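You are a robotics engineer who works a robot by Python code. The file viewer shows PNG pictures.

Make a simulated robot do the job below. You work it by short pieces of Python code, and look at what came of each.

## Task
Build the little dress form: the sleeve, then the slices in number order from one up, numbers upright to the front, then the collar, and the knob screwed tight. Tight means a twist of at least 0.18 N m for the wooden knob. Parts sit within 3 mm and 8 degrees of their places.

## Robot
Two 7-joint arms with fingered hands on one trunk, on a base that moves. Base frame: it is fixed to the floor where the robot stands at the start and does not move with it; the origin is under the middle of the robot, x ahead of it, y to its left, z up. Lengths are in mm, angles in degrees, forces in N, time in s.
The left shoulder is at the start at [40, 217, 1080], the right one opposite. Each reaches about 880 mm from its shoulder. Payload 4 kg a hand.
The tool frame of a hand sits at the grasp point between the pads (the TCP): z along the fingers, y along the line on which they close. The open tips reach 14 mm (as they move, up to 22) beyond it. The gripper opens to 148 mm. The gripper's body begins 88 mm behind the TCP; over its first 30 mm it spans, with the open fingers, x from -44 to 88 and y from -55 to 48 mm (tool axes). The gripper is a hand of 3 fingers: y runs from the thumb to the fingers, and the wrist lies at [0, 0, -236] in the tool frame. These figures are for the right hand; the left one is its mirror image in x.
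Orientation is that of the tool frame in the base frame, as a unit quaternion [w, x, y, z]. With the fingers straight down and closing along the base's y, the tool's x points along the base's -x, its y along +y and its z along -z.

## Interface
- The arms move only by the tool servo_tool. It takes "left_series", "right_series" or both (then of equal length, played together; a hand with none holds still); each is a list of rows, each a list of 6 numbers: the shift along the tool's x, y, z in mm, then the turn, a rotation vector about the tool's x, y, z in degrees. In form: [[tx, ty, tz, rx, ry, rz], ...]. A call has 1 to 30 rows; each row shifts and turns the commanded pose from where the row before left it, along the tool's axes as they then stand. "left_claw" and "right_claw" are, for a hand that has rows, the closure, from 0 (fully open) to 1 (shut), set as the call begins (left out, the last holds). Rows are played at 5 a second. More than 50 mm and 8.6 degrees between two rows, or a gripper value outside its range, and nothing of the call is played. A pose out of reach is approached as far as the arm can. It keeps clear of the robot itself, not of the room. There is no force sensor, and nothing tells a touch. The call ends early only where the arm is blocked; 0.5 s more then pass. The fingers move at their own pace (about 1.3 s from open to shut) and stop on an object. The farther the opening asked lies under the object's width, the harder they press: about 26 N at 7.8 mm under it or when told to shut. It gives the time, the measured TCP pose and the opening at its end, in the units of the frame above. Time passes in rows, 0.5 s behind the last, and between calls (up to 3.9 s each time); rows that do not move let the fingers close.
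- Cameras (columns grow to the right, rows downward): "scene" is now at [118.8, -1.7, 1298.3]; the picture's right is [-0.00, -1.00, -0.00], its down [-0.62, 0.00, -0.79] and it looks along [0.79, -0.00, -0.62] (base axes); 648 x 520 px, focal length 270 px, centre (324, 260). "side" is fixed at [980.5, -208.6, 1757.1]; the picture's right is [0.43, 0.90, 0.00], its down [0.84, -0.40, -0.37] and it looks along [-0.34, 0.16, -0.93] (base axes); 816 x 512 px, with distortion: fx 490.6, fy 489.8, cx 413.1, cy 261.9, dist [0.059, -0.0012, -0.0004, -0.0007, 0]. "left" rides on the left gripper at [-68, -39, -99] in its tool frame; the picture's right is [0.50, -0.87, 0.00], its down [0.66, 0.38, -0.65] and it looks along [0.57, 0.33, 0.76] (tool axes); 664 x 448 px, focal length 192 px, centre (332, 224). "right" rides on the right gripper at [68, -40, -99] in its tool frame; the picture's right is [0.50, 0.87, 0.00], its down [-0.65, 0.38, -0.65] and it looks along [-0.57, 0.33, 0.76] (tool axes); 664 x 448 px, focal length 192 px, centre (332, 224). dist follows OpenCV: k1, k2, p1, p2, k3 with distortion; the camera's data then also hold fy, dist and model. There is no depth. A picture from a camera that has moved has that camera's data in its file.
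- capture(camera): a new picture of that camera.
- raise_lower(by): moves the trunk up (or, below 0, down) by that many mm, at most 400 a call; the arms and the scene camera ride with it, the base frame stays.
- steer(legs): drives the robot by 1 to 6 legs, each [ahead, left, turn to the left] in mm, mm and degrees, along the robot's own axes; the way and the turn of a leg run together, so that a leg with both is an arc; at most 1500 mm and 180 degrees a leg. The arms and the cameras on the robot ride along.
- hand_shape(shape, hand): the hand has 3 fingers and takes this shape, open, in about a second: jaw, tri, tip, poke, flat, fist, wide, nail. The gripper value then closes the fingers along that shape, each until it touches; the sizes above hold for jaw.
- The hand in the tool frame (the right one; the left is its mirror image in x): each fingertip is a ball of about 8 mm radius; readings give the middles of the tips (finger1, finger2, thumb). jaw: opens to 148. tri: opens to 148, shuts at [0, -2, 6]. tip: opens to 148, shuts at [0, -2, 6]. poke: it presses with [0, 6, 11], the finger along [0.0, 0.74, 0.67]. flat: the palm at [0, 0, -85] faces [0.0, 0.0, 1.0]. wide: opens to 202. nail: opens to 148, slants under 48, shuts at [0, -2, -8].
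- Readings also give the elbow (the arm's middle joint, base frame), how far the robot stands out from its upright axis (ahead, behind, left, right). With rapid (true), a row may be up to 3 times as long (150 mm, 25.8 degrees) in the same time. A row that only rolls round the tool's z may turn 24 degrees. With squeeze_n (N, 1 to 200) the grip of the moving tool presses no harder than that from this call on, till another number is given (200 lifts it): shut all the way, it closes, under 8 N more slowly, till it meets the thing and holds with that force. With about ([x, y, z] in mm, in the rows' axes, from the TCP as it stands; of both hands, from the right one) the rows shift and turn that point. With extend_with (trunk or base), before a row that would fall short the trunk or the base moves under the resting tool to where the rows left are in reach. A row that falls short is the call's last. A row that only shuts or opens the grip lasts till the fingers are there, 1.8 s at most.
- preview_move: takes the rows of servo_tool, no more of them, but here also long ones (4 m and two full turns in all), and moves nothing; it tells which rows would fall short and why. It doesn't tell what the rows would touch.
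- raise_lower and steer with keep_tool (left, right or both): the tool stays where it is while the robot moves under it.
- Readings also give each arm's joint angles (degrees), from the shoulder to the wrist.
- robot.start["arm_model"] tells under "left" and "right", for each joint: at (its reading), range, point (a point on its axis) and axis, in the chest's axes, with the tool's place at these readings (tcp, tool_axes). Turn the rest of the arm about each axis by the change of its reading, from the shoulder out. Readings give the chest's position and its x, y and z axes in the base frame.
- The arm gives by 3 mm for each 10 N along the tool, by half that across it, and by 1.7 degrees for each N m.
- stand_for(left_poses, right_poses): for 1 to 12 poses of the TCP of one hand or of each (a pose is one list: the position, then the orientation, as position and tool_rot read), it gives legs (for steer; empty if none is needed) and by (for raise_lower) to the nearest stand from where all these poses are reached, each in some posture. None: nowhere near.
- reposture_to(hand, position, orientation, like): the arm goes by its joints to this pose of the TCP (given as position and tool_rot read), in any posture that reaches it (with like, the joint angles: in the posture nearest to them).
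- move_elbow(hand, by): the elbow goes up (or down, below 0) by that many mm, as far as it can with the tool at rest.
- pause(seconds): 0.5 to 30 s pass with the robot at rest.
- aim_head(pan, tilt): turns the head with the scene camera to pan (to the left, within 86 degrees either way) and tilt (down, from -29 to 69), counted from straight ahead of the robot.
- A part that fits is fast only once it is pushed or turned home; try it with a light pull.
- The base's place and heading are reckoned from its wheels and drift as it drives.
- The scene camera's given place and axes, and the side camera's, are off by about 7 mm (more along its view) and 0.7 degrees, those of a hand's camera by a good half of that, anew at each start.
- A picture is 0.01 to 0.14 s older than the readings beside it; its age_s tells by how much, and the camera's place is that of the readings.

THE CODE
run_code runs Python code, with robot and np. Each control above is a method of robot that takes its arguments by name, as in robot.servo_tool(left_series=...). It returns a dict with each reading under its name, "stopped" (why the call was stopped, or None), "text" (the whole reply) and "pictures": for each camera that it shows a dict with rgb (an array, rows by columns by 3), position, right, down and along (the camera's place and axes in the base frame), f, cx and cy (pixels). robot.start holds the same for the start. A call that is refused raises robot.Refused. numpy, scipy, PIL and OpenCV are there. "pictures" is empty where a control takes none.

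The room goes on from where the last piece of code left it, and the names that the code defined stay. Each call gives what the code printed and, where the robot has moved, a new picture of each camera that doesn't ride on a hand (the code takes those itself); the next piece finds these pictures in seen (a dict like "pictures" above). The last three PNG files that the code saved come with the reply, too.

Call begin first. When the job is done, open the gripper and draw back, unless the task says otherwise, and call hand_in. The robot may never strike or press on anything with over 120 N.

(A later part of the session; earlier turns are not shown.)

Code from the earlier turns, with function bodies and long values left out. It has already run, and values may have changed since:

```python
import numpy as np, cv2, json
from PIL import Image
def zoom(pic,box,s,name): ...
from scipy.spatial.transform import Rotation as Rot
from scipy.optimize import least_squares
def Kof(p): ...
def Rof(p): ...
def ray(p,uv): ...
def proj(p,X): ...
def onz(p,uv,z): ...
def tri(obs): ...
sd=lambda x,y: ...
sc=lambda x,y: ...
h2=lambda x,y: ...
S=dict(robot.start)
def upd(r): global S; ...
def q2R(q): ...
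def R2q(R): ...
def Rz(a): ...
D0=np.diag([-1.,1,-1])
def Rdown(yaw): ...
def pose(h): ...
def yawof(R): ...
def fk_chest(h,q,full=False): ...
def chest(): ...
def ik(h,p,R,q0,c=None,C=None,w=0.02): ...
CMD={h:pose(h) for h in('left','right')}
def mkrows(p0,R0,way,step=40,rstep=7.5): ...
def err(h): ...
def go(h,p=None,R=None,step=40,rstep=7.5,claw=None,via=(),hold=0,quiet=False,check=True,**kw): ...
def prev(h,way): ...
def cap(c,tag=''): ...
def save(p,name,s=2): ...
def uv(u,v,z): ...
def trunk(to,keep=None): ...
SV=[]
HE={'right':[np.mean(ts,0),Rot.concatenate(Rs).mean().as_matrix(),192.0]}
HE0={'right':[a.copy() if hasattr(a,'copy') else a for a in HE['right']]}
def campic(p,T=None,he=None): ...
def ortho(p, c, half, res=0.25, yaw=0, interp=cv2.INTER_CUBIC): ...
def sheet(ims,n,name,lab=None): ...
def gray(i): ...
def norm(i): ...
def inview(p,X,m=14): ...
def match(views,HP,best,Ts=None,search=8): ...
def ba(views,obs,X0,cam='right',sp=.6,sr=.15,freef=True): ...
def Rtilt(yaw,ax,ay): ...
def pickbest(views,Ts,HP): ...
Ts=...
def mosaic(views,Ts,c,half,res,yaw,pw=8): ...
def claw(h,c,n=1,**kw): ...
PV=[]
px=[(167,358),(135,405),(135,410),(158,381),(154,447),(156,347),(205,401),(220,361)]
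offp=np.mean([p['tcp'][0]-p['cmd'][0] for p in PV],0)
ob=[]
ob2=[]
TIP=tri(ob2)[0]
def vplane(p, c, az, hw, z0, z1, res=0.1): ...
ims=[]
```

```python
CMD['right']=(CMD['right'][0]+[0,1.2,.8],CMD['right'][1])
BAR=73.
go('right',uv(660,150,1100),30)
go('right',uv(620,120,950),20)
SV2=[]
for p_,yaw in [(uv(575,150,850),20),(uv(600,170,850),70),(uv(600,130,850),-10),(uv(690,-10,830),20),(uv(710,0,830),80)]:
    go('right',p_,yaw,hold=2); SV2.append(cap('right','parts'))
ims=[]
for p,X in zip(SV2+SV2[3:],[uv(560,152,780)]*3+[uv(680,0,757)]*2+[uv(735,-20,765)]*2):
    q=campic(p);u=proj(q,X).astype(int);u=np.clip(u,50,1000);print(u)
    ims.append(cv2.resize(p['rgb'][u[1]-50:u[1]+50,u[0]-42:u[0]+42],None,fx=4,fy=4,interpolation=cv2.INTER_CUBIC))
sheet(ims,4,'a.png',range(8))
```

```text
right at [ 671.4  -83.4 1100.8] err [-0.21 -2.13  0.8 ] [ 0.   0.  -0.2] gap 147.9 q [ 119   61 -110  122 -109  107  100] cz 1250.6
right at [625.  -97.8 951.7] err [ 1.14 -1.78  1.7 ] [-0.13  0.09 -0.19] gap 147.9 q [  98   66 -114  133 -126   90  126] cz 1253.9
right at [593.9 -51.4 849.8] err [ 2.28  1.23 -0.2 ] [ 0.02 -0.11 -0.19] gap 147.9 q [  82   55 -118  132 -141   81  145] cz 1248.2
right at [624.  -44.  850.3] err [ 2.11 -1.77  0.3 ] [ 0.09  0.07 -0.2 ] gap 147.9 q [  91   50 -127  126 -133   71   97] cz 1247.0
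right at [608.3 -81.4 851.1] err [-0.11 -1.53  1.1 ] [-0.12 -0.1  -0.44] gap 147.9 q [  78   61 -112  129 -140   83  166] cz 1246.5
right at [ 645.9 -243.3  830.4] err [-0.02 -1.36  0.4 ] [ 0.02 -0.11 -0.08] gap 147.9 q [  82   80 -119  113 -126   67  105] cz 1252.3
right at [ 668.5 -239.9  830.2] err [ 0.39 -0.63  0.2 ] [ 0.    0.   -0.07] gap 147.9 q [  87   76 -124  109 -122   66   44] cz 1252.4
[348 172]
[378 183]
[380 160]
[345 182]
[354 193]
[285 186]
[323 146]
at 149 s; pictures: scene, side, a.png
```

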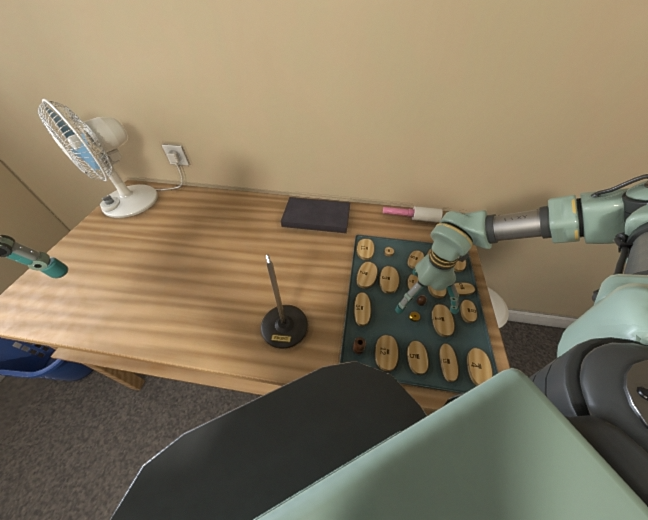

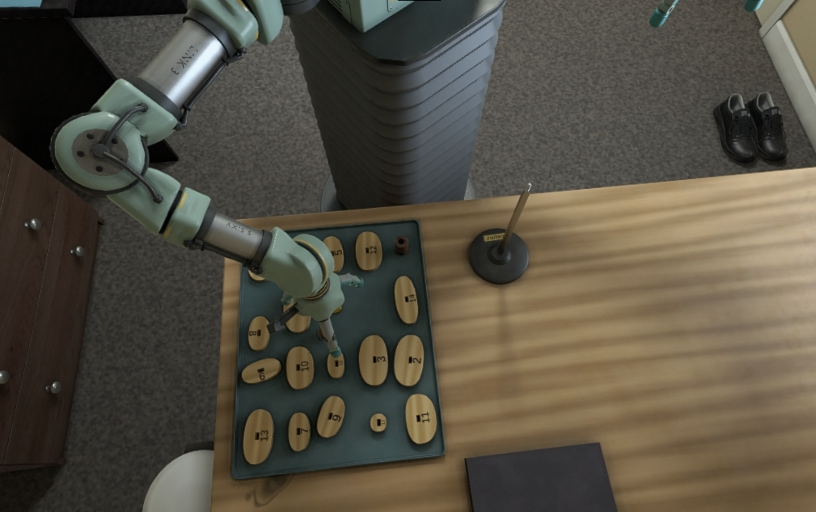

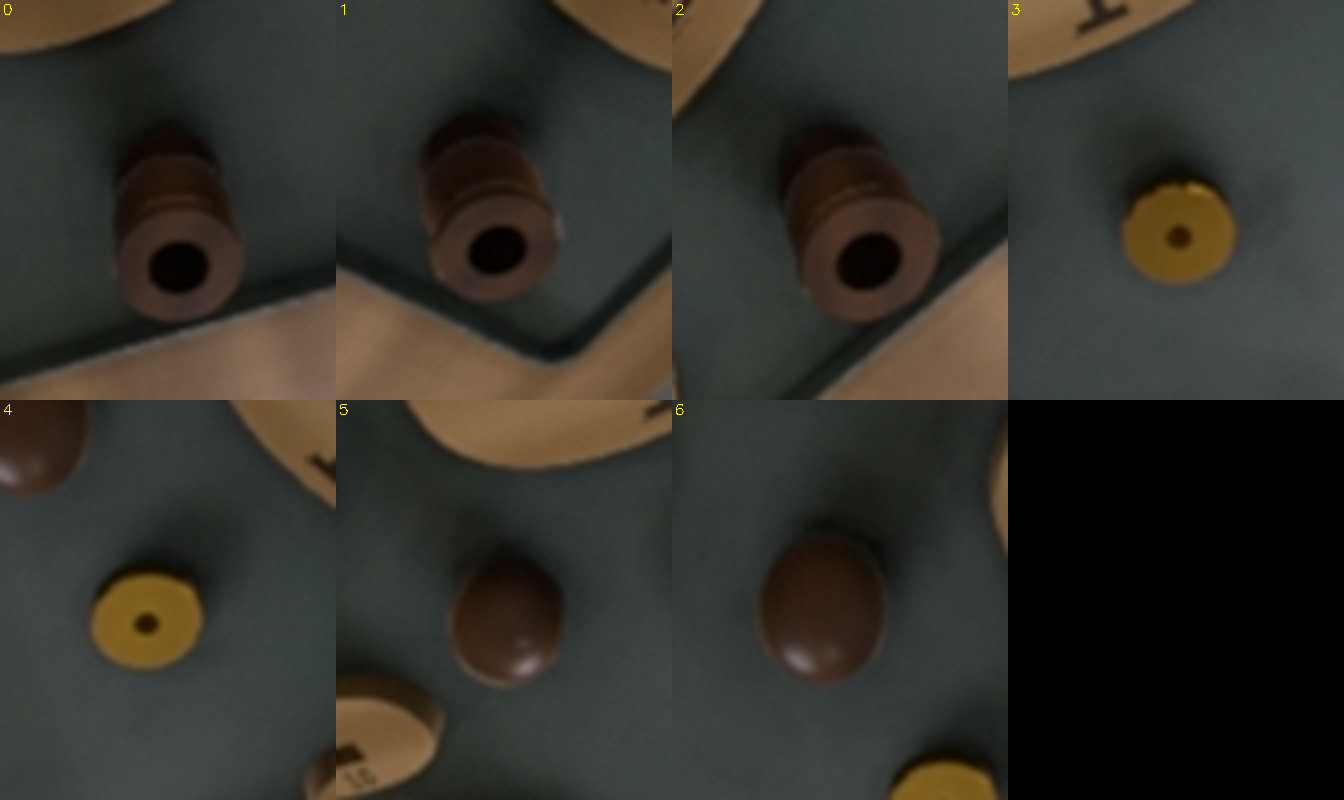

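```python
def Tavg(p,w=.5): return (p['cmd'][0]*(1-w)+p['tcp'][0]*w,p['cmd'][1])
def cp(p): return campic(p,Tavg(p))
us=[(348,172),(378,183),(380,160),(345,182),(354,193),(285,186),(323,146)]
def px_(i,x,y): return np.array([us[i][0]-42+(x%336+.5)/4-.5,us[i][1]-50+(y%400+.5)/4-.5])
SLV,e=tri([(cp(SV2[0]),px_(0,178,267)),(cp(SV2[1]),px_(1,497,250)),(cp(SV2[2]),px_(2,868,261))]);print('sleeve',SLV,e)
COL,e=tri([(cp(SV2[3]),px_(3,1179,237)),(cp(SV2[4]),px_(4,146,624)),(campic(SV[0],Ts[0]),h2(700,252)),(campic(SV[4],Ts[4]),h2(707,435))]);print('collar',COL,e)
KNB,e=tri([(cp(SV2[3]),px_(5,507,620)),(cp(SV2[4]),px_(6,822,608)),(campic(SV[0],Ts[0]),h2(624,316)),(campic(SV[4],Ts[4]),h2(682,360)),(campic(SV[8],Ts[8]),h2(856,151))]);print('knob',KNB,e)
ims=[ortho(cp(SV2[0]),SLV,20,.1),ortho(cp(SV2[3]),COL,20,.1)]
for X in (SLV,KNB,COL):
  for j in (2,6,19,9):
    q=campic(SV[j],Ts[j]);v=X-q['position'];az=np.degrees(np.arctan2(v[1],v[0]))
    ims.append(vplane(q,[X[0],X[1],750],az-90,25,-15,65,.2))
sheet(ims[:2],2,'a.png');sheet(ims[2:],4,'b.png')
```

```text
sleeve [581.21 -40.73 797.16] [array([-0.6, -0.3]), array([-0.2,  0.9]), array([-0.1, -0.6])]
collar [ 644.29 -223.55  761.01] [array([-0.3, -0.4]), array([0. , 0.1]), array([0.4, 0.4]), array([0.2, 0. ])]
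knob [ 688.36 -262.53  763.39] [array([ 0.2, -0.5]), array([0.5, 1.1]), array([0.1, 0.5]), array([0.1, 0.2]), array([-1.5,  0.9])]
at 149 s; pictures: a.png, b.png
```

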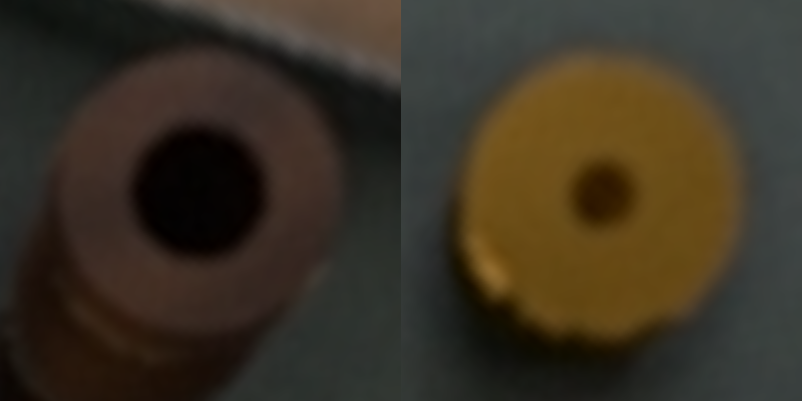

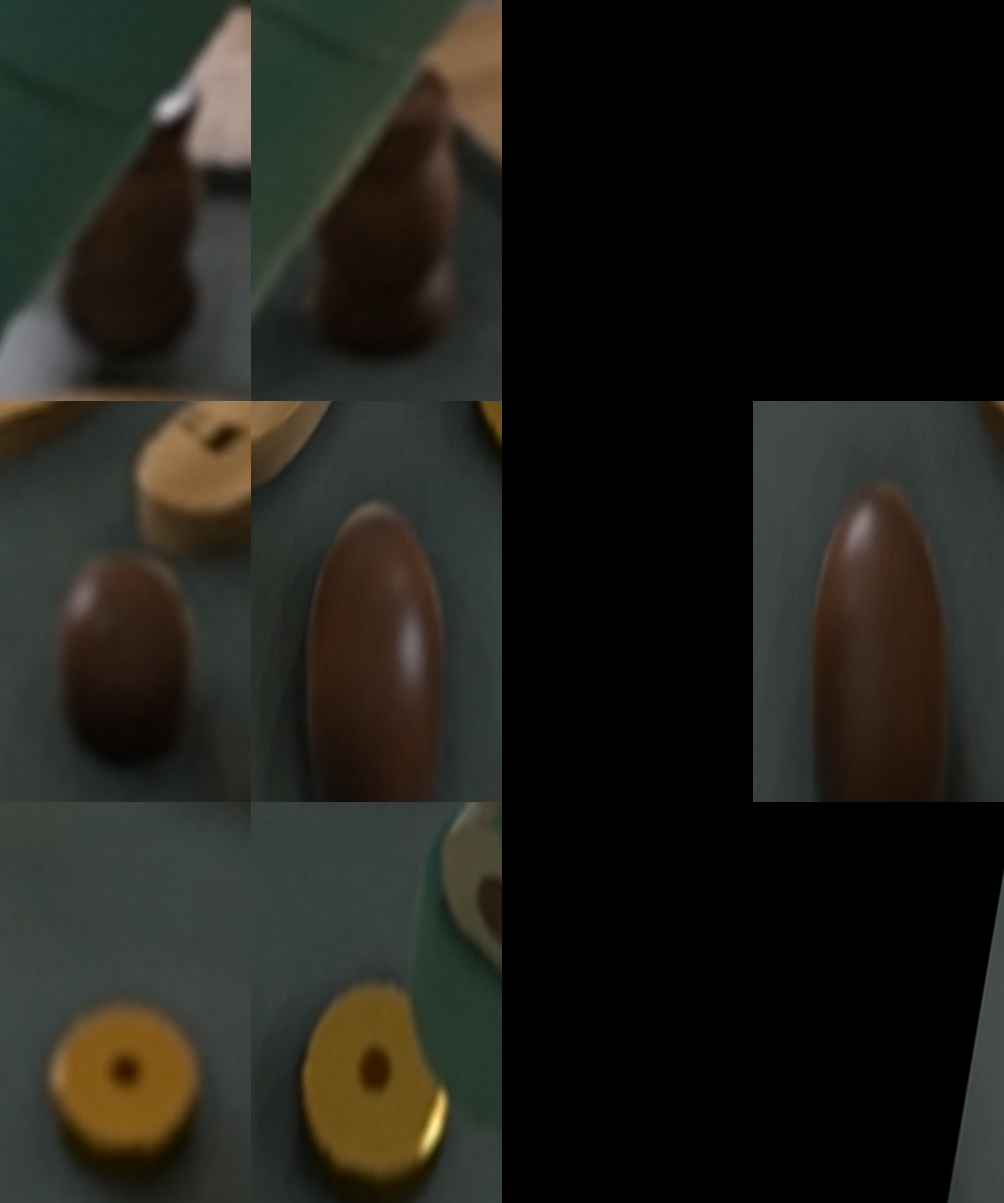

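```python
upd(robot.hand_shape(shape='fist',hand='left'))
pl=cap('left');save(pl,'a.png',1)
tp,tR=pl['tcp']
HE['left']=[np.array([-68,-39.3,-99.3]),tR.T@Rof(pl).T,192.];HE0['left']=list(HE['left'])
print(HE['left'],tR.T@(pl['position']-tp),S['left_fingertips'])
hp=[[x,y,z] for x in(-44,44) for y in(-50,48) for z in(-136,-70,-30)]+[[x,y,3] for x in(-30,30) for y in(-35,35)]+[[-80,-46,-90]]
hp=np.array(hp,float)
def leftpose(az,el,d,u,v,roll):
    los=-(Rz(az)@[np.cos(np.radians(el)),0,np.sin(np.radians(el))])
    C=TIP-los*d
    a=HE['left'][1]@np.array([(u-332)/192,(v-224)/192,1]);a/=np.linalg.norm(a)
    R=Rot.from_rotvec(los*np.radians(roll)).as_matrix()@Rot.align_vectors([los],[a])[0].as_matrix()
    return C-R@HE['left'][0],R
c,C=chest();cands=[]
for u,v in [(130,70),(200,60),(332,60),(464,60),(534,70),(130,120),(534,120)]:
    n=np.array([(u-332)/192,(v-224)/192,1]);mag=np.linalg.norm(n)
    for roll in range(0,360,20):
        for d in range(130,300,10):
            p_,R=leftpose(73,-18,d,u,v,roll);W=p_+hp@R.T
            if np.linalg.norm(W[:,:2]-TIP[:2],axis=1).min()>115: break
        w=p_+R@[0,0,-236]
        if np.linalg.norm(w-[198,328,1250])>610: continue
        q,e=ik('left',p_,R,S['left_joint angles'])
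        if e<1: cands.append((d/192/mag,u,v,roll,d,p_,R,q))
cands.sort(key=lambda a:a[0])
for a in cands[:25]: print(round(a[0],2),a[1:5],a[5].round(),a[6][:,2],a[7].round(),(c+C@fk_chest('left',a[7],True)[2][3]).round())
```

```text
[array([-68. , -39.3, -99.3]), array([[ 0.5 ,  0.65,  0.57],
       [-0.87,  0.38,  0.33],
       [-0.  , -0.65,  0.76]]), 192.0] [-67.26 -39.87 -98.04] [[15.5, -10.1, -17.0], [-13.9, -21.4, -38.0], [-0.2, 34.0, -35.7]]
0.63 (130, 70, 100, 200) [ 662.  299. 1087.] [-0.05 -0.55  0.83] [  44.   17.  -63.   49.  -30.  128. -109.] [ 423.  470. 1006.]
0.63 (130, 70, 340, 200) [ 814.  236. 1037.] [ 0.21 -0.97 -0.15] [ 71.  19. -86.  47. -36.  73.  39.] [ 496.  501. 1142.]
0.66 (130, 70, 0, 210) [ 807.  258. 1064.] [ 0.33 -0.94  0.03] [ 69.  26. -85.  59. -18.  62.  19.] [ 465.  540. 1131.]
0.66 (130, 70, 20, 210) [ 787.  272. 1088.] [ 0.39 -0.89  0.24] [ 63.  31. -81.  68.  -5.  60.  -7.] [ 437.  559. 1108.]
0.66 (130, 70, 40, 210) [ 760.  286. 1103.] [ 0.38 -0.81  0.44] [ 57.  32. -79.  71.   3.  67. -35.] [ 418.  561. 1083.]
0.66 (130, 70, 60, 210) [ 727.  297. 1108.] [ 0.29 -0.73  0.62] [ 53.  30. -78.  68.   3.  83. -62.] [ 411.  549. 1060.]
0.66 (130, 70, 80, 210) [ 695.  305. 1101.] [ 0.14 -0.63  0.76] [ 48.  25. -72.  60.  -8. 103. -84.] [ 412.  518. 1030.]
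0.66 (534, 70, 120, 210) [ 627.  292. 1001.] [-0.56 -0.77 -0.29] [  74.   20.  -94.   47.  -78.  133. -101.] [ 496.  507. 1153.]
0.69 (534, 70, 140, 220) [637. 288. 967.] [-0.37 -0.86 -0.36] [ 68.  27. -86.  59. -71. 110. -99.] [ 462.  543. 1129.]
0.71 (534, 120, 120, 210) [630. 284. 997.] [-0.54 -0.75 -0.38] [ 75.  21. -93.  53. -76. 124. -85.] [ 493.  516. 1162.]
0.72 (534, 70, 160, 230) [658. 283. 938.] [-0.16 -0.92 -0.36] [  61.   31.  -78.   64.  -68.   93. -106.] [ 433.  557. 1098.]
0.74 (200, 60, 20, 210) [ 778.  264. 1086.] [ 0.19 -0.96  0.22] [ 66.  24. -82.  52. -20.  83.  -2.] [ 468.  525. 1115.]
0.74 (200, 60, 60, 210) [ 723.  287. 1103.] [ 0.15 -0.84  0.51] [ 58.  28. -79.  61. -11.  91. -50.] [ 432.  543. 1078.]
0.74 (200, 60, 80, 210) [ 693.  293. 1096.] [ 0.05 -0.78  0.63] [ 53.  26. -74.  58. -18. 105. -74.] [ 426.  526. 1052.]
0.74 (200, 60, 100, 210) [ 666.  296. 1080.] [-0.08 -0.71  0.7 ] [  49.   20.  -68.   49.  -34.  125. -101.] [ 430.  493. 1029.]
0.74 (130, 120, 0, 220) [ 811.  257. 1046.] [ 0.34 -0.93 -0.12] [ 71.  27. -87.  61. -26.  58.  26.] [ 469.  542. 1144.]
0.74 (130, 120, 20, 220) [ 797.  270. 1073.] [ 0.44 -0.89  0.09] [ 64.  32. -80.  71. -12.  50.   2.] [ 434.  566. 1115.]
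0.74 (130, 120, 40, 220) [ 774.  284. 1092.] [ 0.47 -0.82  0.32] [ 55.  34. -72.  76.  -2.  52. -26.] [ 405.  568. 1077.]
0.74 (130, 120, 60, 220) [ 744.  296. 1102.] [ 0.42 -0.73  0.54] [ 50.  33. -72.  75.   6.  67. -57.] [ 394.  559. 1053.]
0.74 (130, 120, 80, 220) [ 713.  305. 1101.] [ 0.29 -0.63  0.72] [ 46.  28. -70.  68.   1.  88. -82.] [ 395.  534. 1028.]
0.74 (130, 120, 100, 220) [ 682.  311. 1089.] [ 0.1  -0.53  0.84] [  42.   20.  -62.   55.  -17.  113. -103.] [ 406.  486. 1001.]
0.75 (534, 70, 180, 240) [687. 278. 917.] [ 0.04 -0.96 -0.28] [  52.   30.  -68.   63.  -66.   82. -119.] [ 412.  550. 1061.]
0.77 (200, 60, 40, 220) [ 755.  286. 1096.] [ 0.19 -0.91  0.37] [ 62.  27. -80.  56. -14.  86. -26.] [ 448.  540. 1098.]
0.77 (534, 120, 140, 230) [644. 290. 962.] [-0.32 -0.84 -0.44] [ 69.  29. -86.  63. -71. 102. -86.] [ 457.  552. 1137.]
0.81 (534, 120, 160, 240) [666. 285. 935.] [-0.09 -0.9  -0.42] [ 61.  33. -78.  69. -68.  84. -92.] [ 425.  568. 1103.]
at 151 s; pictures: scene, side, a.png
```

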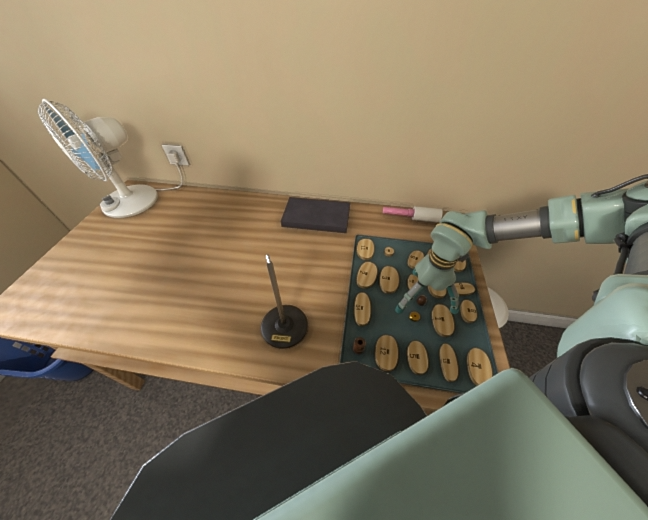

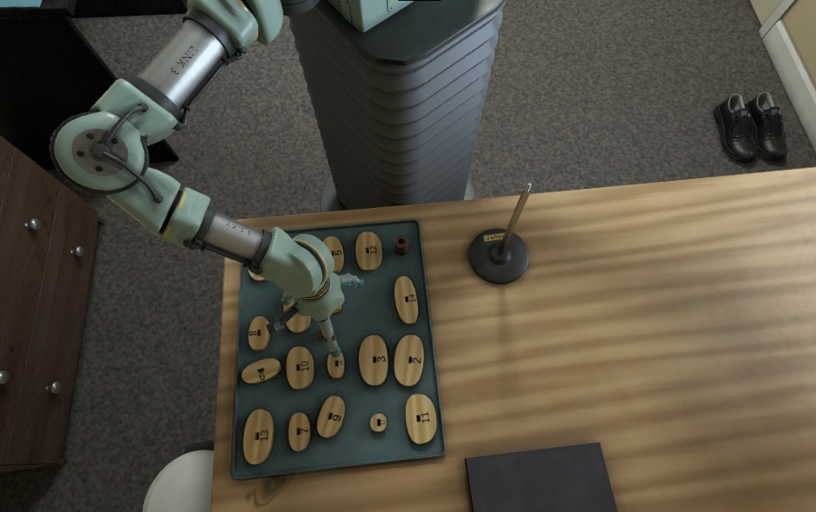

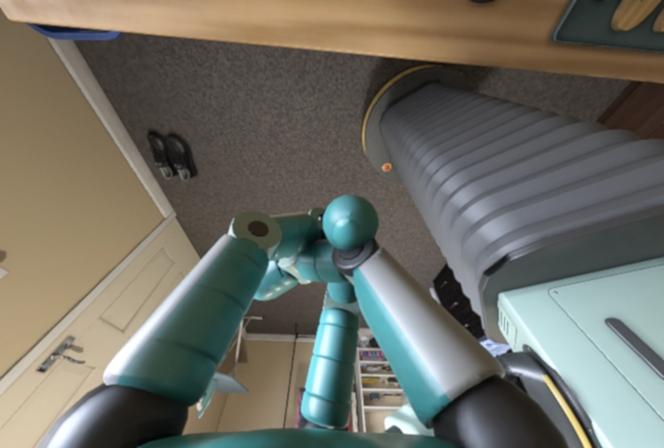

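```python
LP,LR=leftpose(73,-18,220,534,70,140)
CMD['left']=(CMD['left'][0]+err('left')[0]*.7,CMD['left'][1])
pre=LP+[-20,70,70]
r=prev('left',[(pre,LR),(LP,LR)])
if 'every row' in r['text']:
    go('left',pre,LR,hold=1)
    go('left',LP,LR,step=15,hold=2)
    pl=cap('left');save(pl,'a.png',2);print(proj(cp(pl),TIP))
```

```text
every row is in reach
left fingertips at the last pose, as now bent (base frame): [[637.0, 299.0, 989.0], [673.0, 309.0, 986.0], [633.0, 337.0, 956.0]]
left at [ 617.2  358.3 1037.5] err [0.17 0.34 0.75] [ 0.   -0.09  0.05] gap 0.0 q [  78   38  -92   67  -66  115 -100] cz 1252.4
left at [636.5 287.6 967.7] err [-0.53 -0.36  0.95] [0.06 0.11 0.07] gap 0.0 q [ 71  28 -91  61 -65 106 -98] cz 1250.5
[533.67  69.48]
at 156 s; pictures: scene, side, a.png
```

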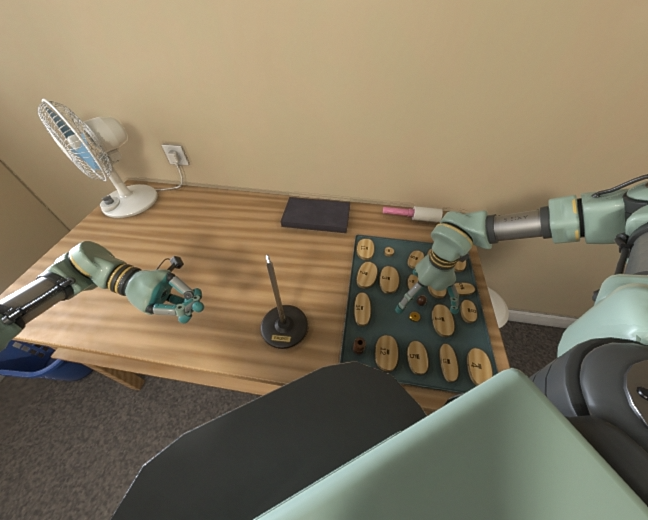

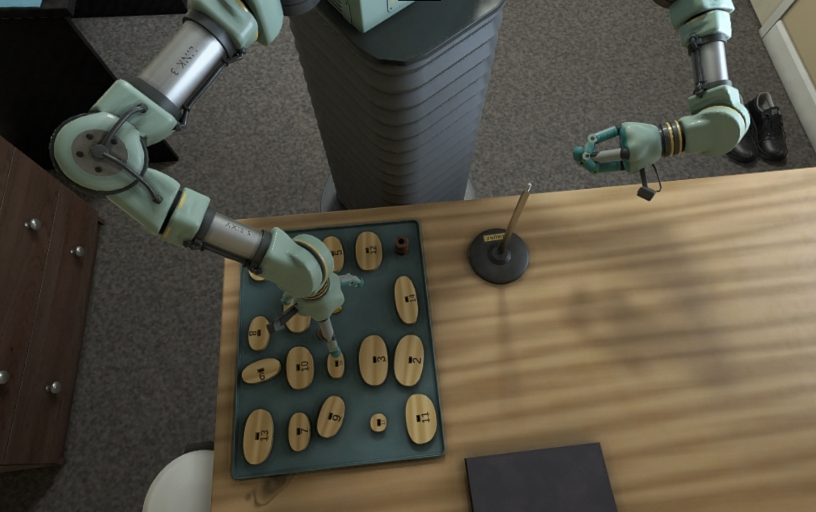

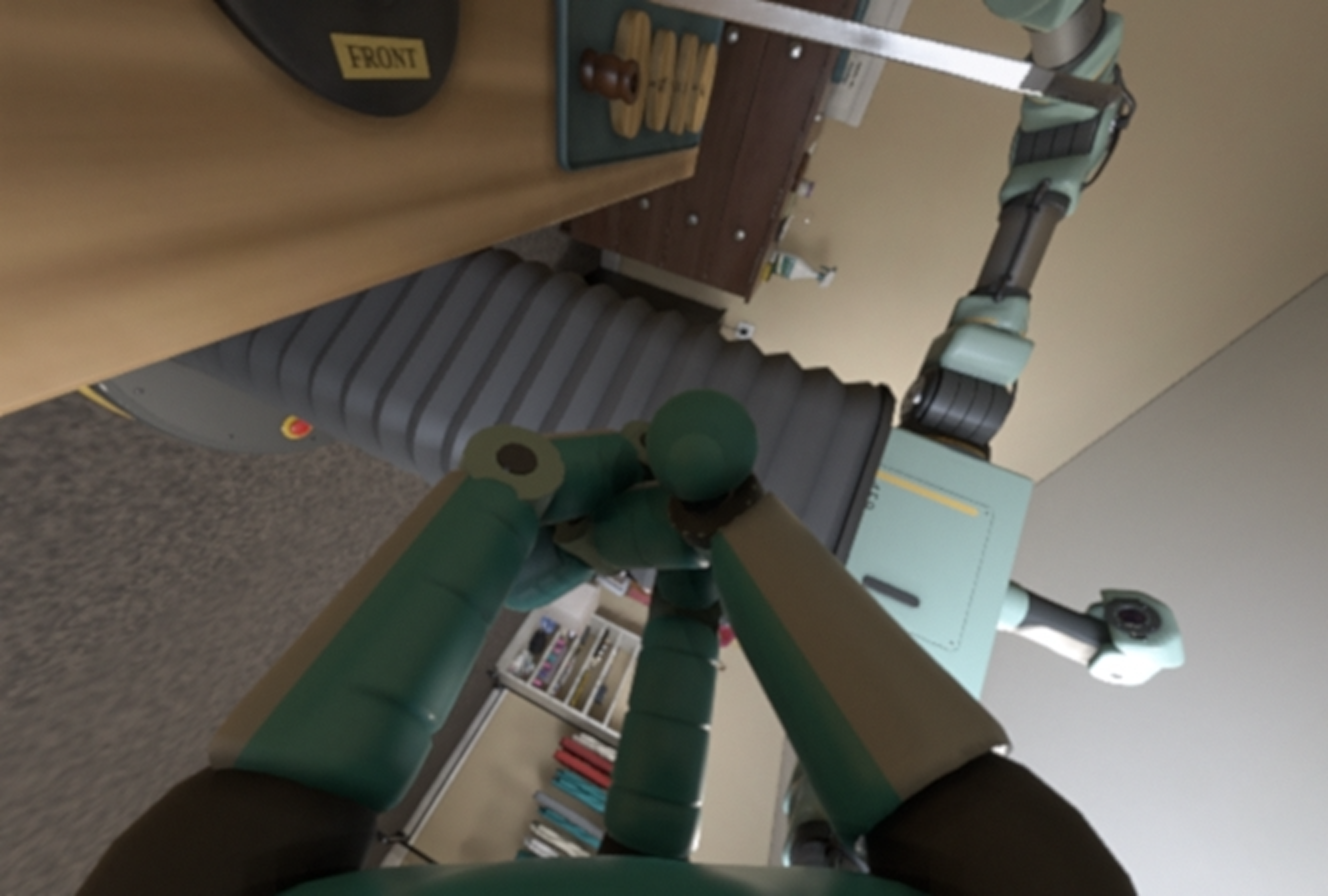

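```python
lab=[np.array([TIP[0],TIP[1],760])+Rz(-110)@[(a-162.5)*.4,(162.5-b)*.4,0] for a,b in[(104,253),(232,245),(234,285),(106,293)]]
Xs=np.array(lab+[TIP,SLV,uv(513,196,757)][:2]); uvs=np.array([h2(330,33),h2(424,38),h2(431,79),h2(342,80),h2(1122,97),h2(636,82)])
def f(x):
    he=[HE0['left'][0]+x[:3],HE0['left'][1]@Rot.from_rotvec(np.radians(x[3:6])).as_matrix(),192.]
    return np.r_[(proj(campic(pl,Tavg(pl),he),Xs)-uvs).ravel()/.7,x[:3]/8,x[3:]/.5]
s=least_squares(f,np.zeros(6));print(s.x,s.fun)
x=s.x;HE['left']=[HE0['left'][0]+x[:3],HE0['left'][1]@Rot.from_rotvec(np.radians(x[3:6])).as_matrix(),192.]
zoom(pl,(480,0,620,100),8,'a.png')
```

```text
[ 7.99  2.96 11.71 -0.53 -0.37  0.  ] [-0.98 -1.63 -0.86  0.08  0.11  0.72  1.96  0.8  -0.06  0.04 -0.24  0.37  1.    0.37  1.46 -1.06 -0.74  0.  ]
at 156 s; pictures: a.png
```

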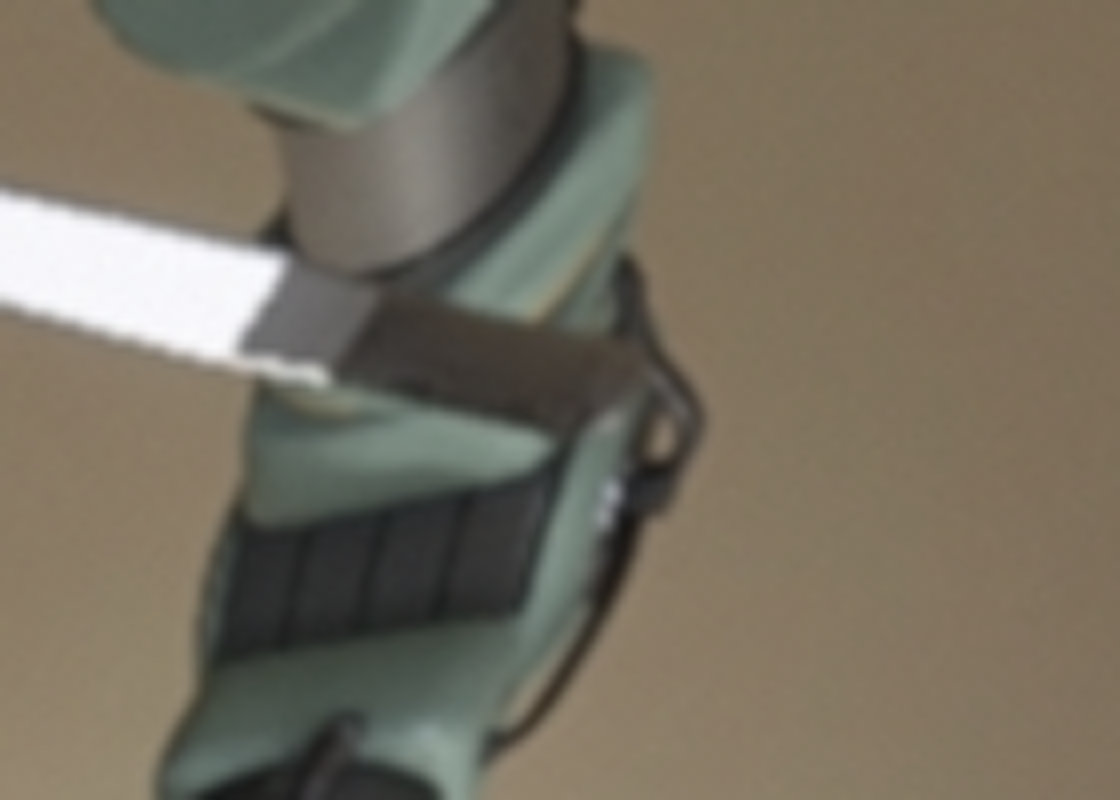

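```python
LP,LR=leftpose(73,-20,205,525,85,135)
W=LP+hp@LR.T;print(LP,np.linalg.norm(W[:,:2]-TIP[:2],axis=1).min())
go('left',LP,LR,step=10,rstep=3,hold=2)
def lview(p=None,hw=35,z0=-45,z1=55,res=.15):
    p=p or cap('left'); return vplane(cp(p),TIP,BAR+90,hw,z0,z1,res)
Image.fromarray(lview()).save('a.png')
def cl(r): return float(np.clip(1-(r-8)/74,0,1))   # claw value for a tip-centre radius
upd(robot.hand_shape(shape='jaw',hand='right'))
go('right',[SLV[0],SLV[1],850],40,claw=cl(36),via=[(CMD['right'][0]+[0,0,30],CMD['right'][1])],hold=3)
p=cap('right');print(onz(cp(p),proj(cp(p),SLV),SLV[2]))
Image.fromarray(ortho(cp(p),SLV,30,.1)).save('b.png')
```

```text
[643.92 278.13 975.49] 108.36769050609729
left at [644.3 277.3 976.3] err [ 0.38 -0.83  0.81] [ 0.3  -0.   -0.21] gap 0.0 q [ 71  26 -92  58 -64 109 -95] cz 1250.5
right at [584.  -40.  851.7] err [2.79 0.73 1.7 ] [-0.1  -0.4  -0.38] gap 56.3 q [  78   54 -114  133 -145   86  127] cz 1250.6
[581.21 -40.73 797.16]
at 161 s; pictures: scene, side, a.png, b.png
```

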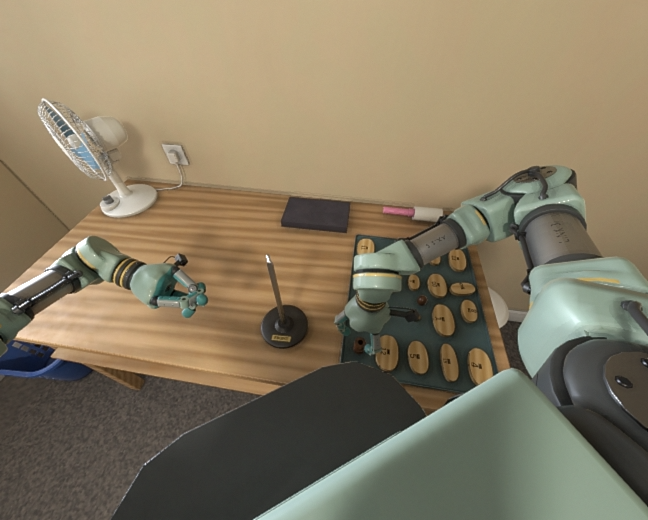

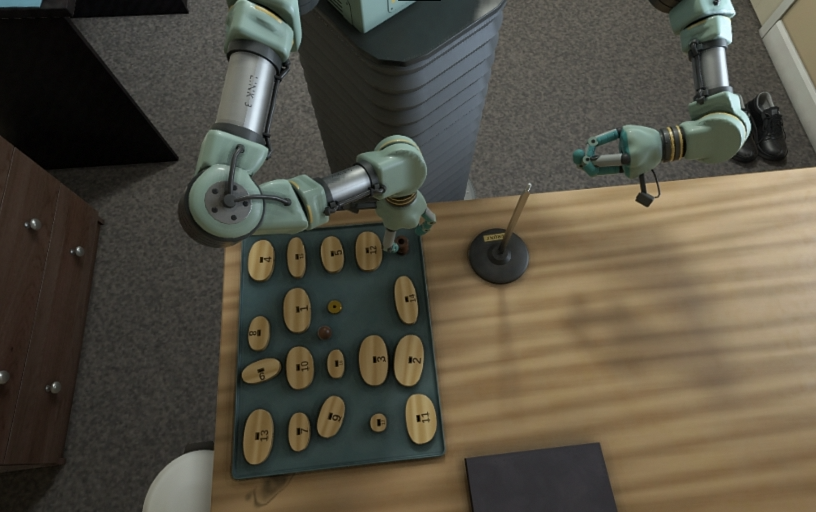

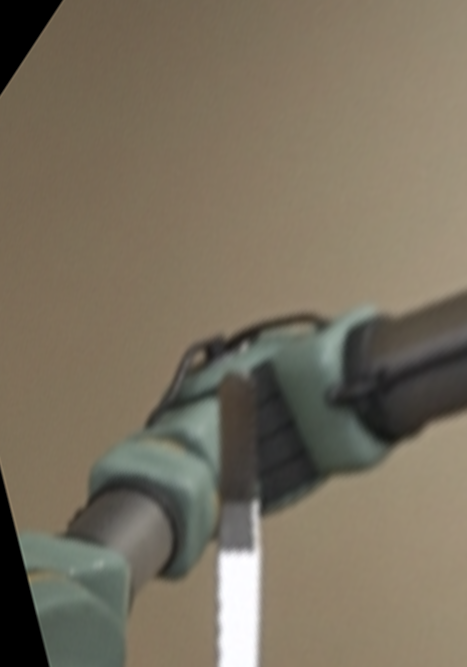

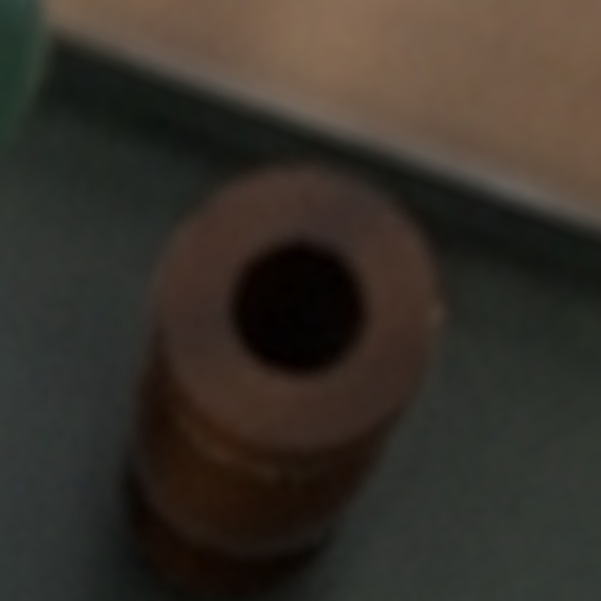

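```python
go('right',[SLV[0]-1.5,SLV[1]-.3,781.5],40,step=15,hold=2)
p=cap('right');a=p['rgb'][130:310,220:440].copy()
r=claw('right',1,8,squeeze_n=12);print(S['right_finger_gap'],S['right_fingertips'])
p=cap('right');b=p['rgb'][130:310,220:440].copy()
go('right',CMD['right'][0]+[0,0,60],step=12,hold=1);print(S['right_fingertips'])
p=cap('right');c=p['rgb'][130:310,220:440].copy()
sheet([cv2.resize(i,None,fx=2.2,fy=2.2,interpolation=cv2.INTER_CUBIC) for i in(a,b,c)],3,'a.png')
```

```text
right at [579.5 -42.2 780.5] err [-0.21 -1.17 -1.  ] [ 0.04 -0.11 -0.23] gap 55.7 q [  69   51 -115  125 -150   78  129] cz 1251.7
25.4 [[17.7, 9.6, 4.6], [-17.3, 10.1, 5.1], [0.4, -18.6, 5.1]]
right at [578.9 -42.2 842.9] err [-0.81 -1.17  1.4 ] [ 0.04 -0.11 -0.23] gap 24.4 q [  76   54 -114  133 -146   84  127] cz 1251.2
[[18.3, 10.6, 4.3], [-18.4, 10.1, 6.1], [0.4, -18.6, 5.1]]
at 168 s; pictures: scene, side, a.png
```

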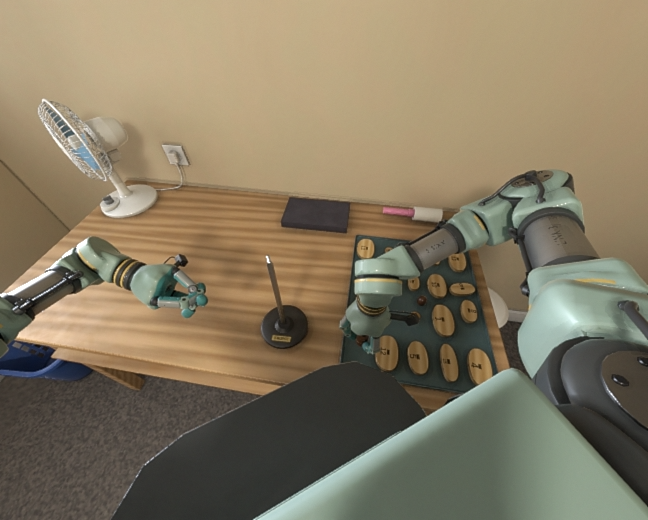

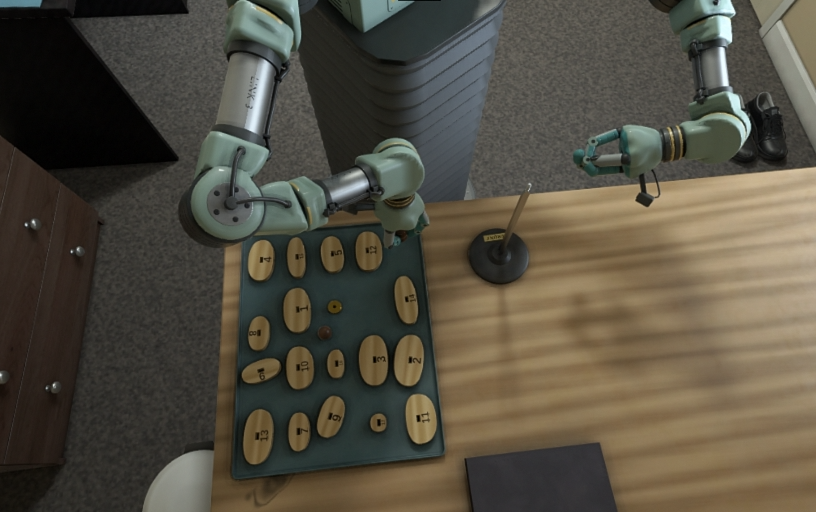

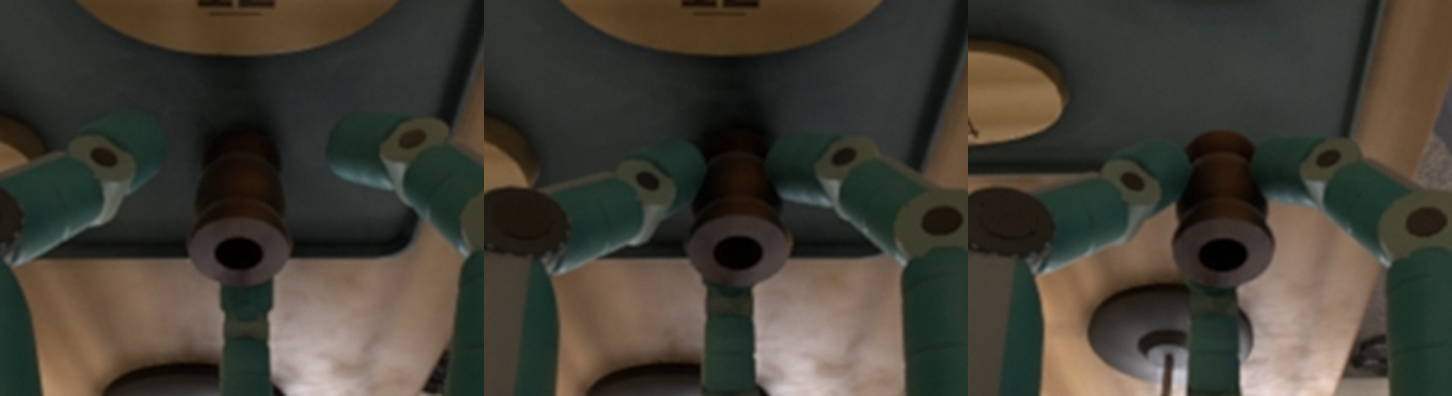

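```python
go('right',[TIP[0],TIP[1],1125],73,via=[([620,-40,1000],50),([640,-20,1125],60)],hold=1)
go('right',[TIP[0],TIP[1],1093],73,step=10,hold=3)
def rview(p=None,s=3,box=(252,120,412,290)):
    p=p or cap('right');return cv2.resize(p['rgb'][box[1]:box[3],box[0]:box[2]],None,fx=s,fy=s,interpolation=cv2.INTER_CUBIC)
def toolpic(p):
    # the picture as seen in the tool frame turned to z-up (x -> -x, z -> -z)
    return campic(p,(np.zeros(3),D0))
pr=cap('right');pl=cap('left')
sheet([lview(pl),rview(pr,3.5),ortho(toolpic(pr),[0,0,16],25,.1)],3,'a.png')
```

```text
right at [ 685.   146.7 1128. ] err [-0.58 -1.22  3.  ] [-0.23  0.12 -0.09] gap 24.2 q [ 112   25 -100  102 -103  104   74] cz 1250.3
right at [ 685.4  147.4 1094.7] err [-0.18 -0.52  1.7 ] [ 0.02  0.16 -0.15] gap 24.3 q [ 108   25 -100  104 -106  101   77] cz 1250.1
at 174 s; pictures: scene, side, a.png
```

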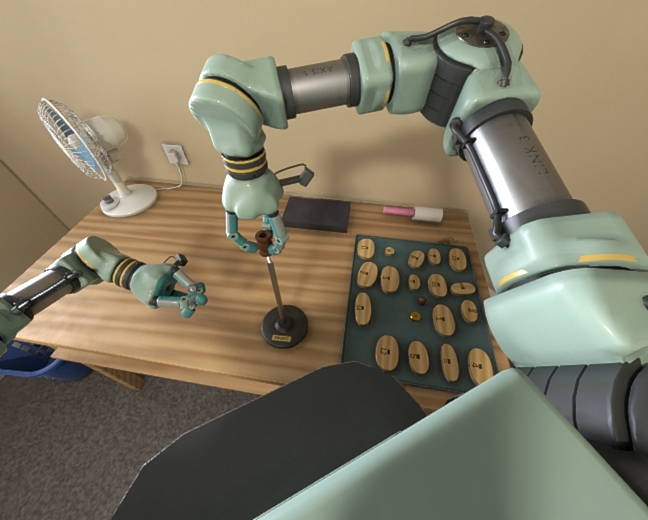

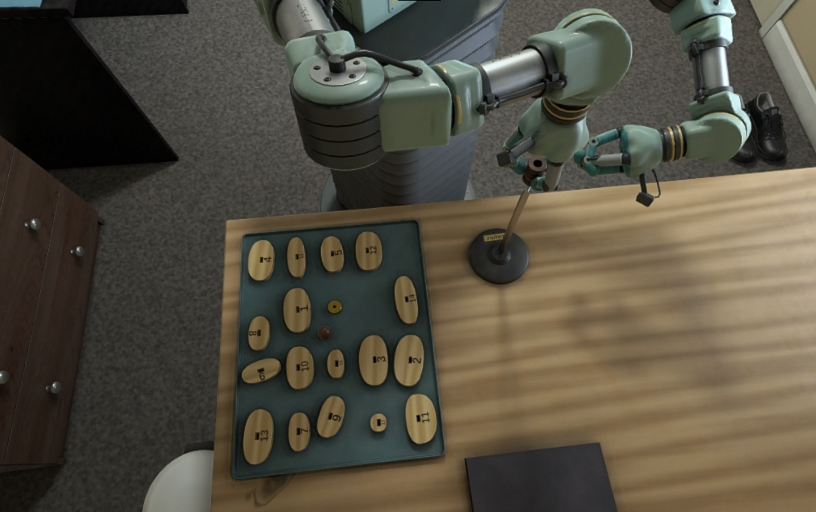

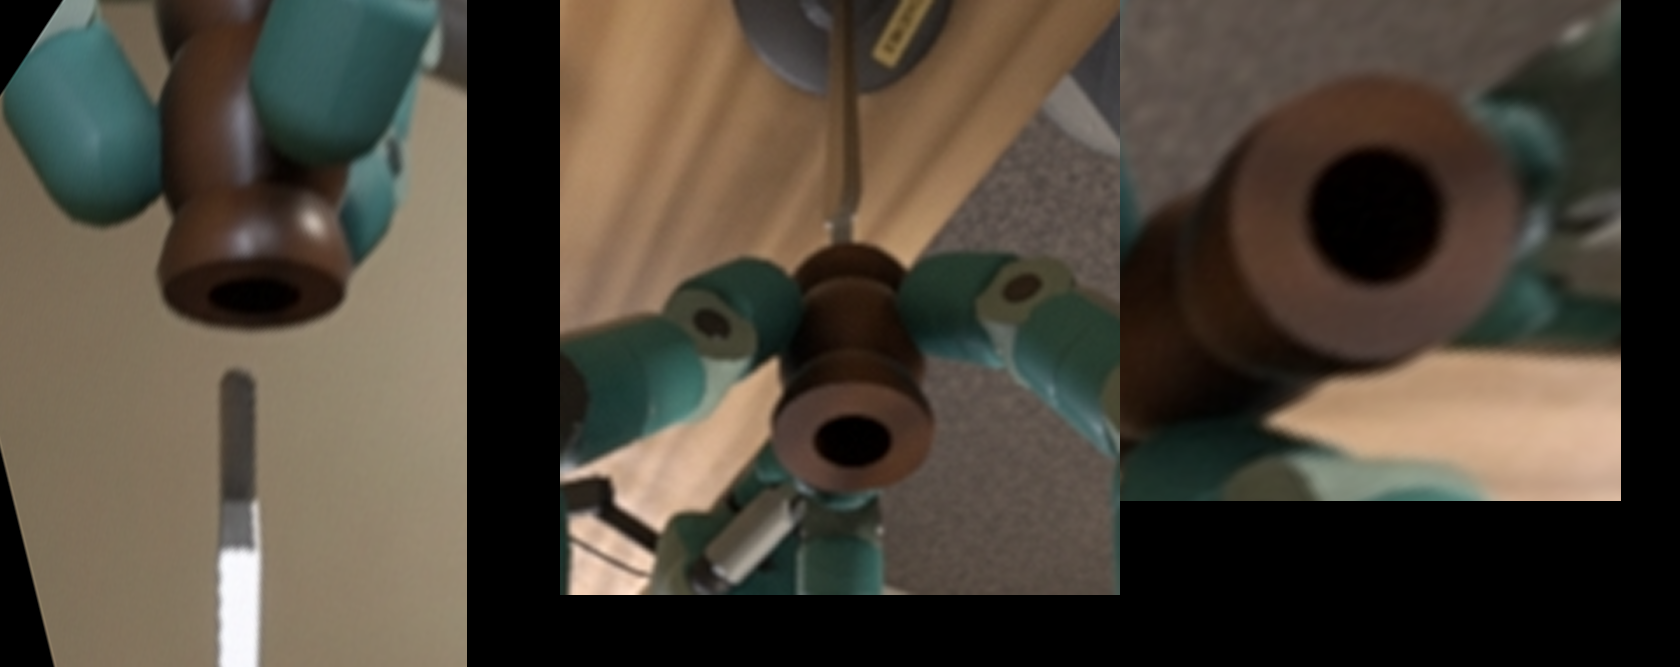

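```python
EB=Rz(BAR)[:,0];EN=Rz(BAR)[:,1]   # along the bar's long side; toward the front
go('right',CMD['right'][0]-EN*2.8-EB*.5+[0,0,-6],hold=2)
ims=[lview()]
go('right',CMD['right'][0]+[0,0,-20],step=5,hold=1);ims.append(lview())
go('right',CMD['right'][0]+[0,0,-20],step=4,hold=1);ims.append(lview())
sheet(ims,3,'a.png')
```

```text
right at [ 686.8  145.9 1088.9] err [-1.31 -0.72  1.9 ] [ 0.09  0.07 -0.15] gap 24.4 q [ 108   26 -101  104 -106  100   77] cz 1250.1
right at [ 687.7  146.1 1065.9] err [-0.41 -0.52 -1.1 ] [ 0.09  0.07 -0.15] gap 24.4 q [ 106   26 -102  104 -108   99   78] cz 1250.1
right at [ 687.9  146.1 1049. ] err [-0.21 -0.52  2.  ] [ 0.09  0.07 -0.15] gap 24.4 q [ 104   26 -102  105 -109   97   80] cz 1250.1
at 179 s; pictures: scene, side, a.png
```

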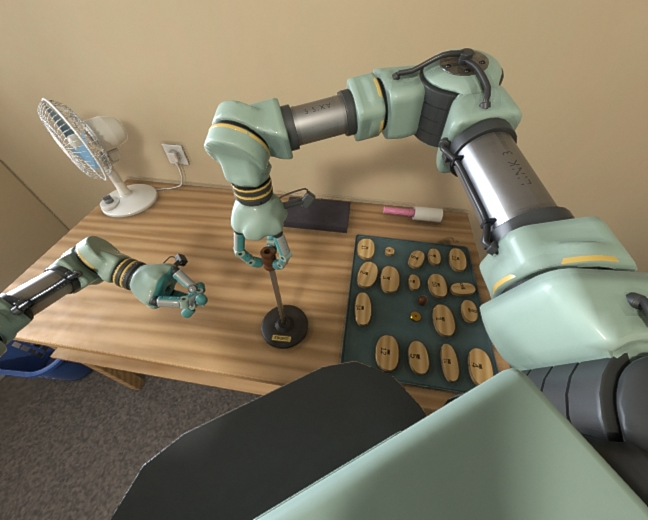

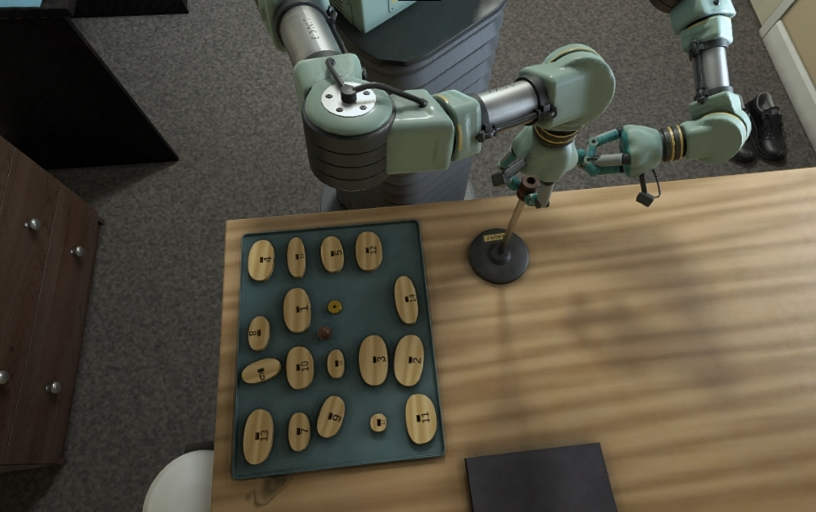

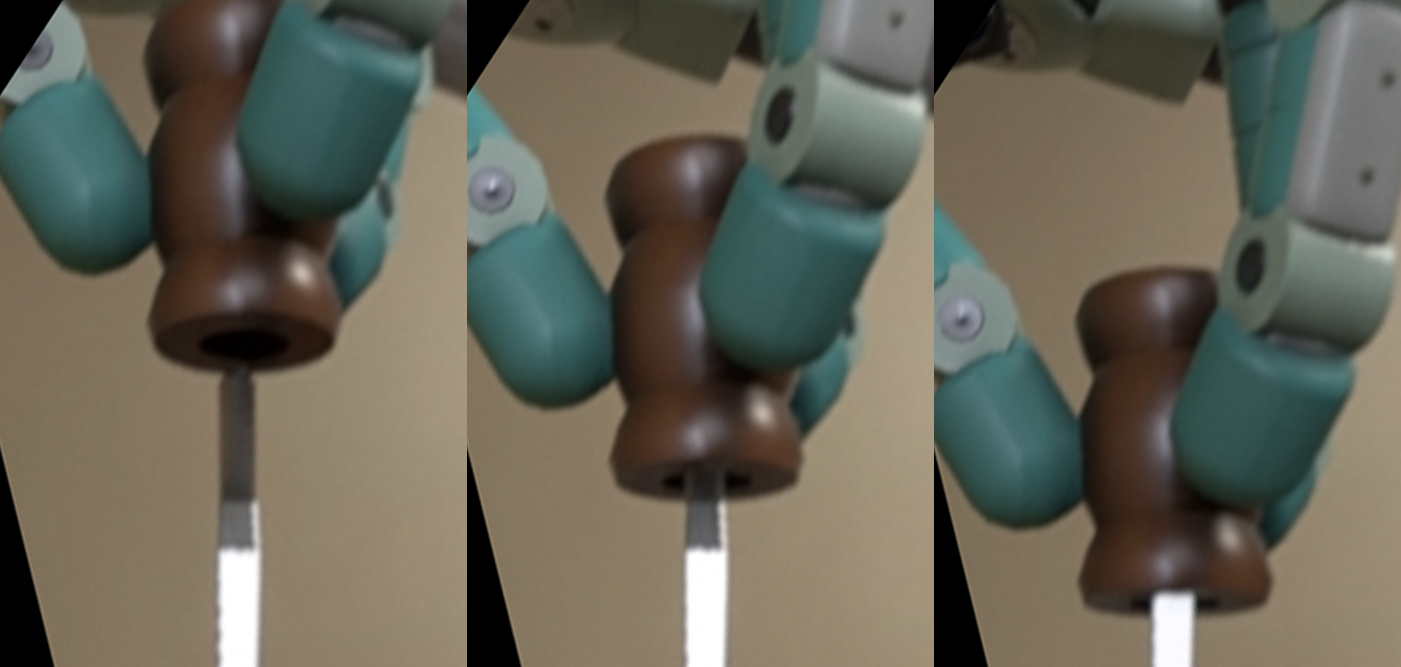

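```python
go('right',[*CMD['right'][0][:2],988],step=8,hold=1)
pl=cap('left');ims=[lview(pl,35,-110,50,.2)]
claw('right',cl(34),5)
pl=cap('left');ims.append(lview(pl,35,-110,50,.2))
go('right',[*CMD['right'][0][:2],1100],step=20,hold=2)
pl=cap('left');ims.append(lview(pl,70,-320,0,.4))
ims.append(rview(None,4,(272,60,392,260)))
sheet(ims,4,'a.png')
```

```text
right at [687.1 146.3 987.8] err [-1.01 -0.32 -0.2 ] [ 0.16 -0.02 -0.15] gap 25.0 q [  97   25 -104  105 -114   92   83] cz 1251.0
right at [ 687.4  145.1 1101.1] err [-0.71 -1.52  1.1 ] [ 0.18  0.14 -0.15] gap 53.3 q [ 109   26 -100  103 -106  102   76] cz 1250.8
at 186 s; pictures: scene, side, a.png
```

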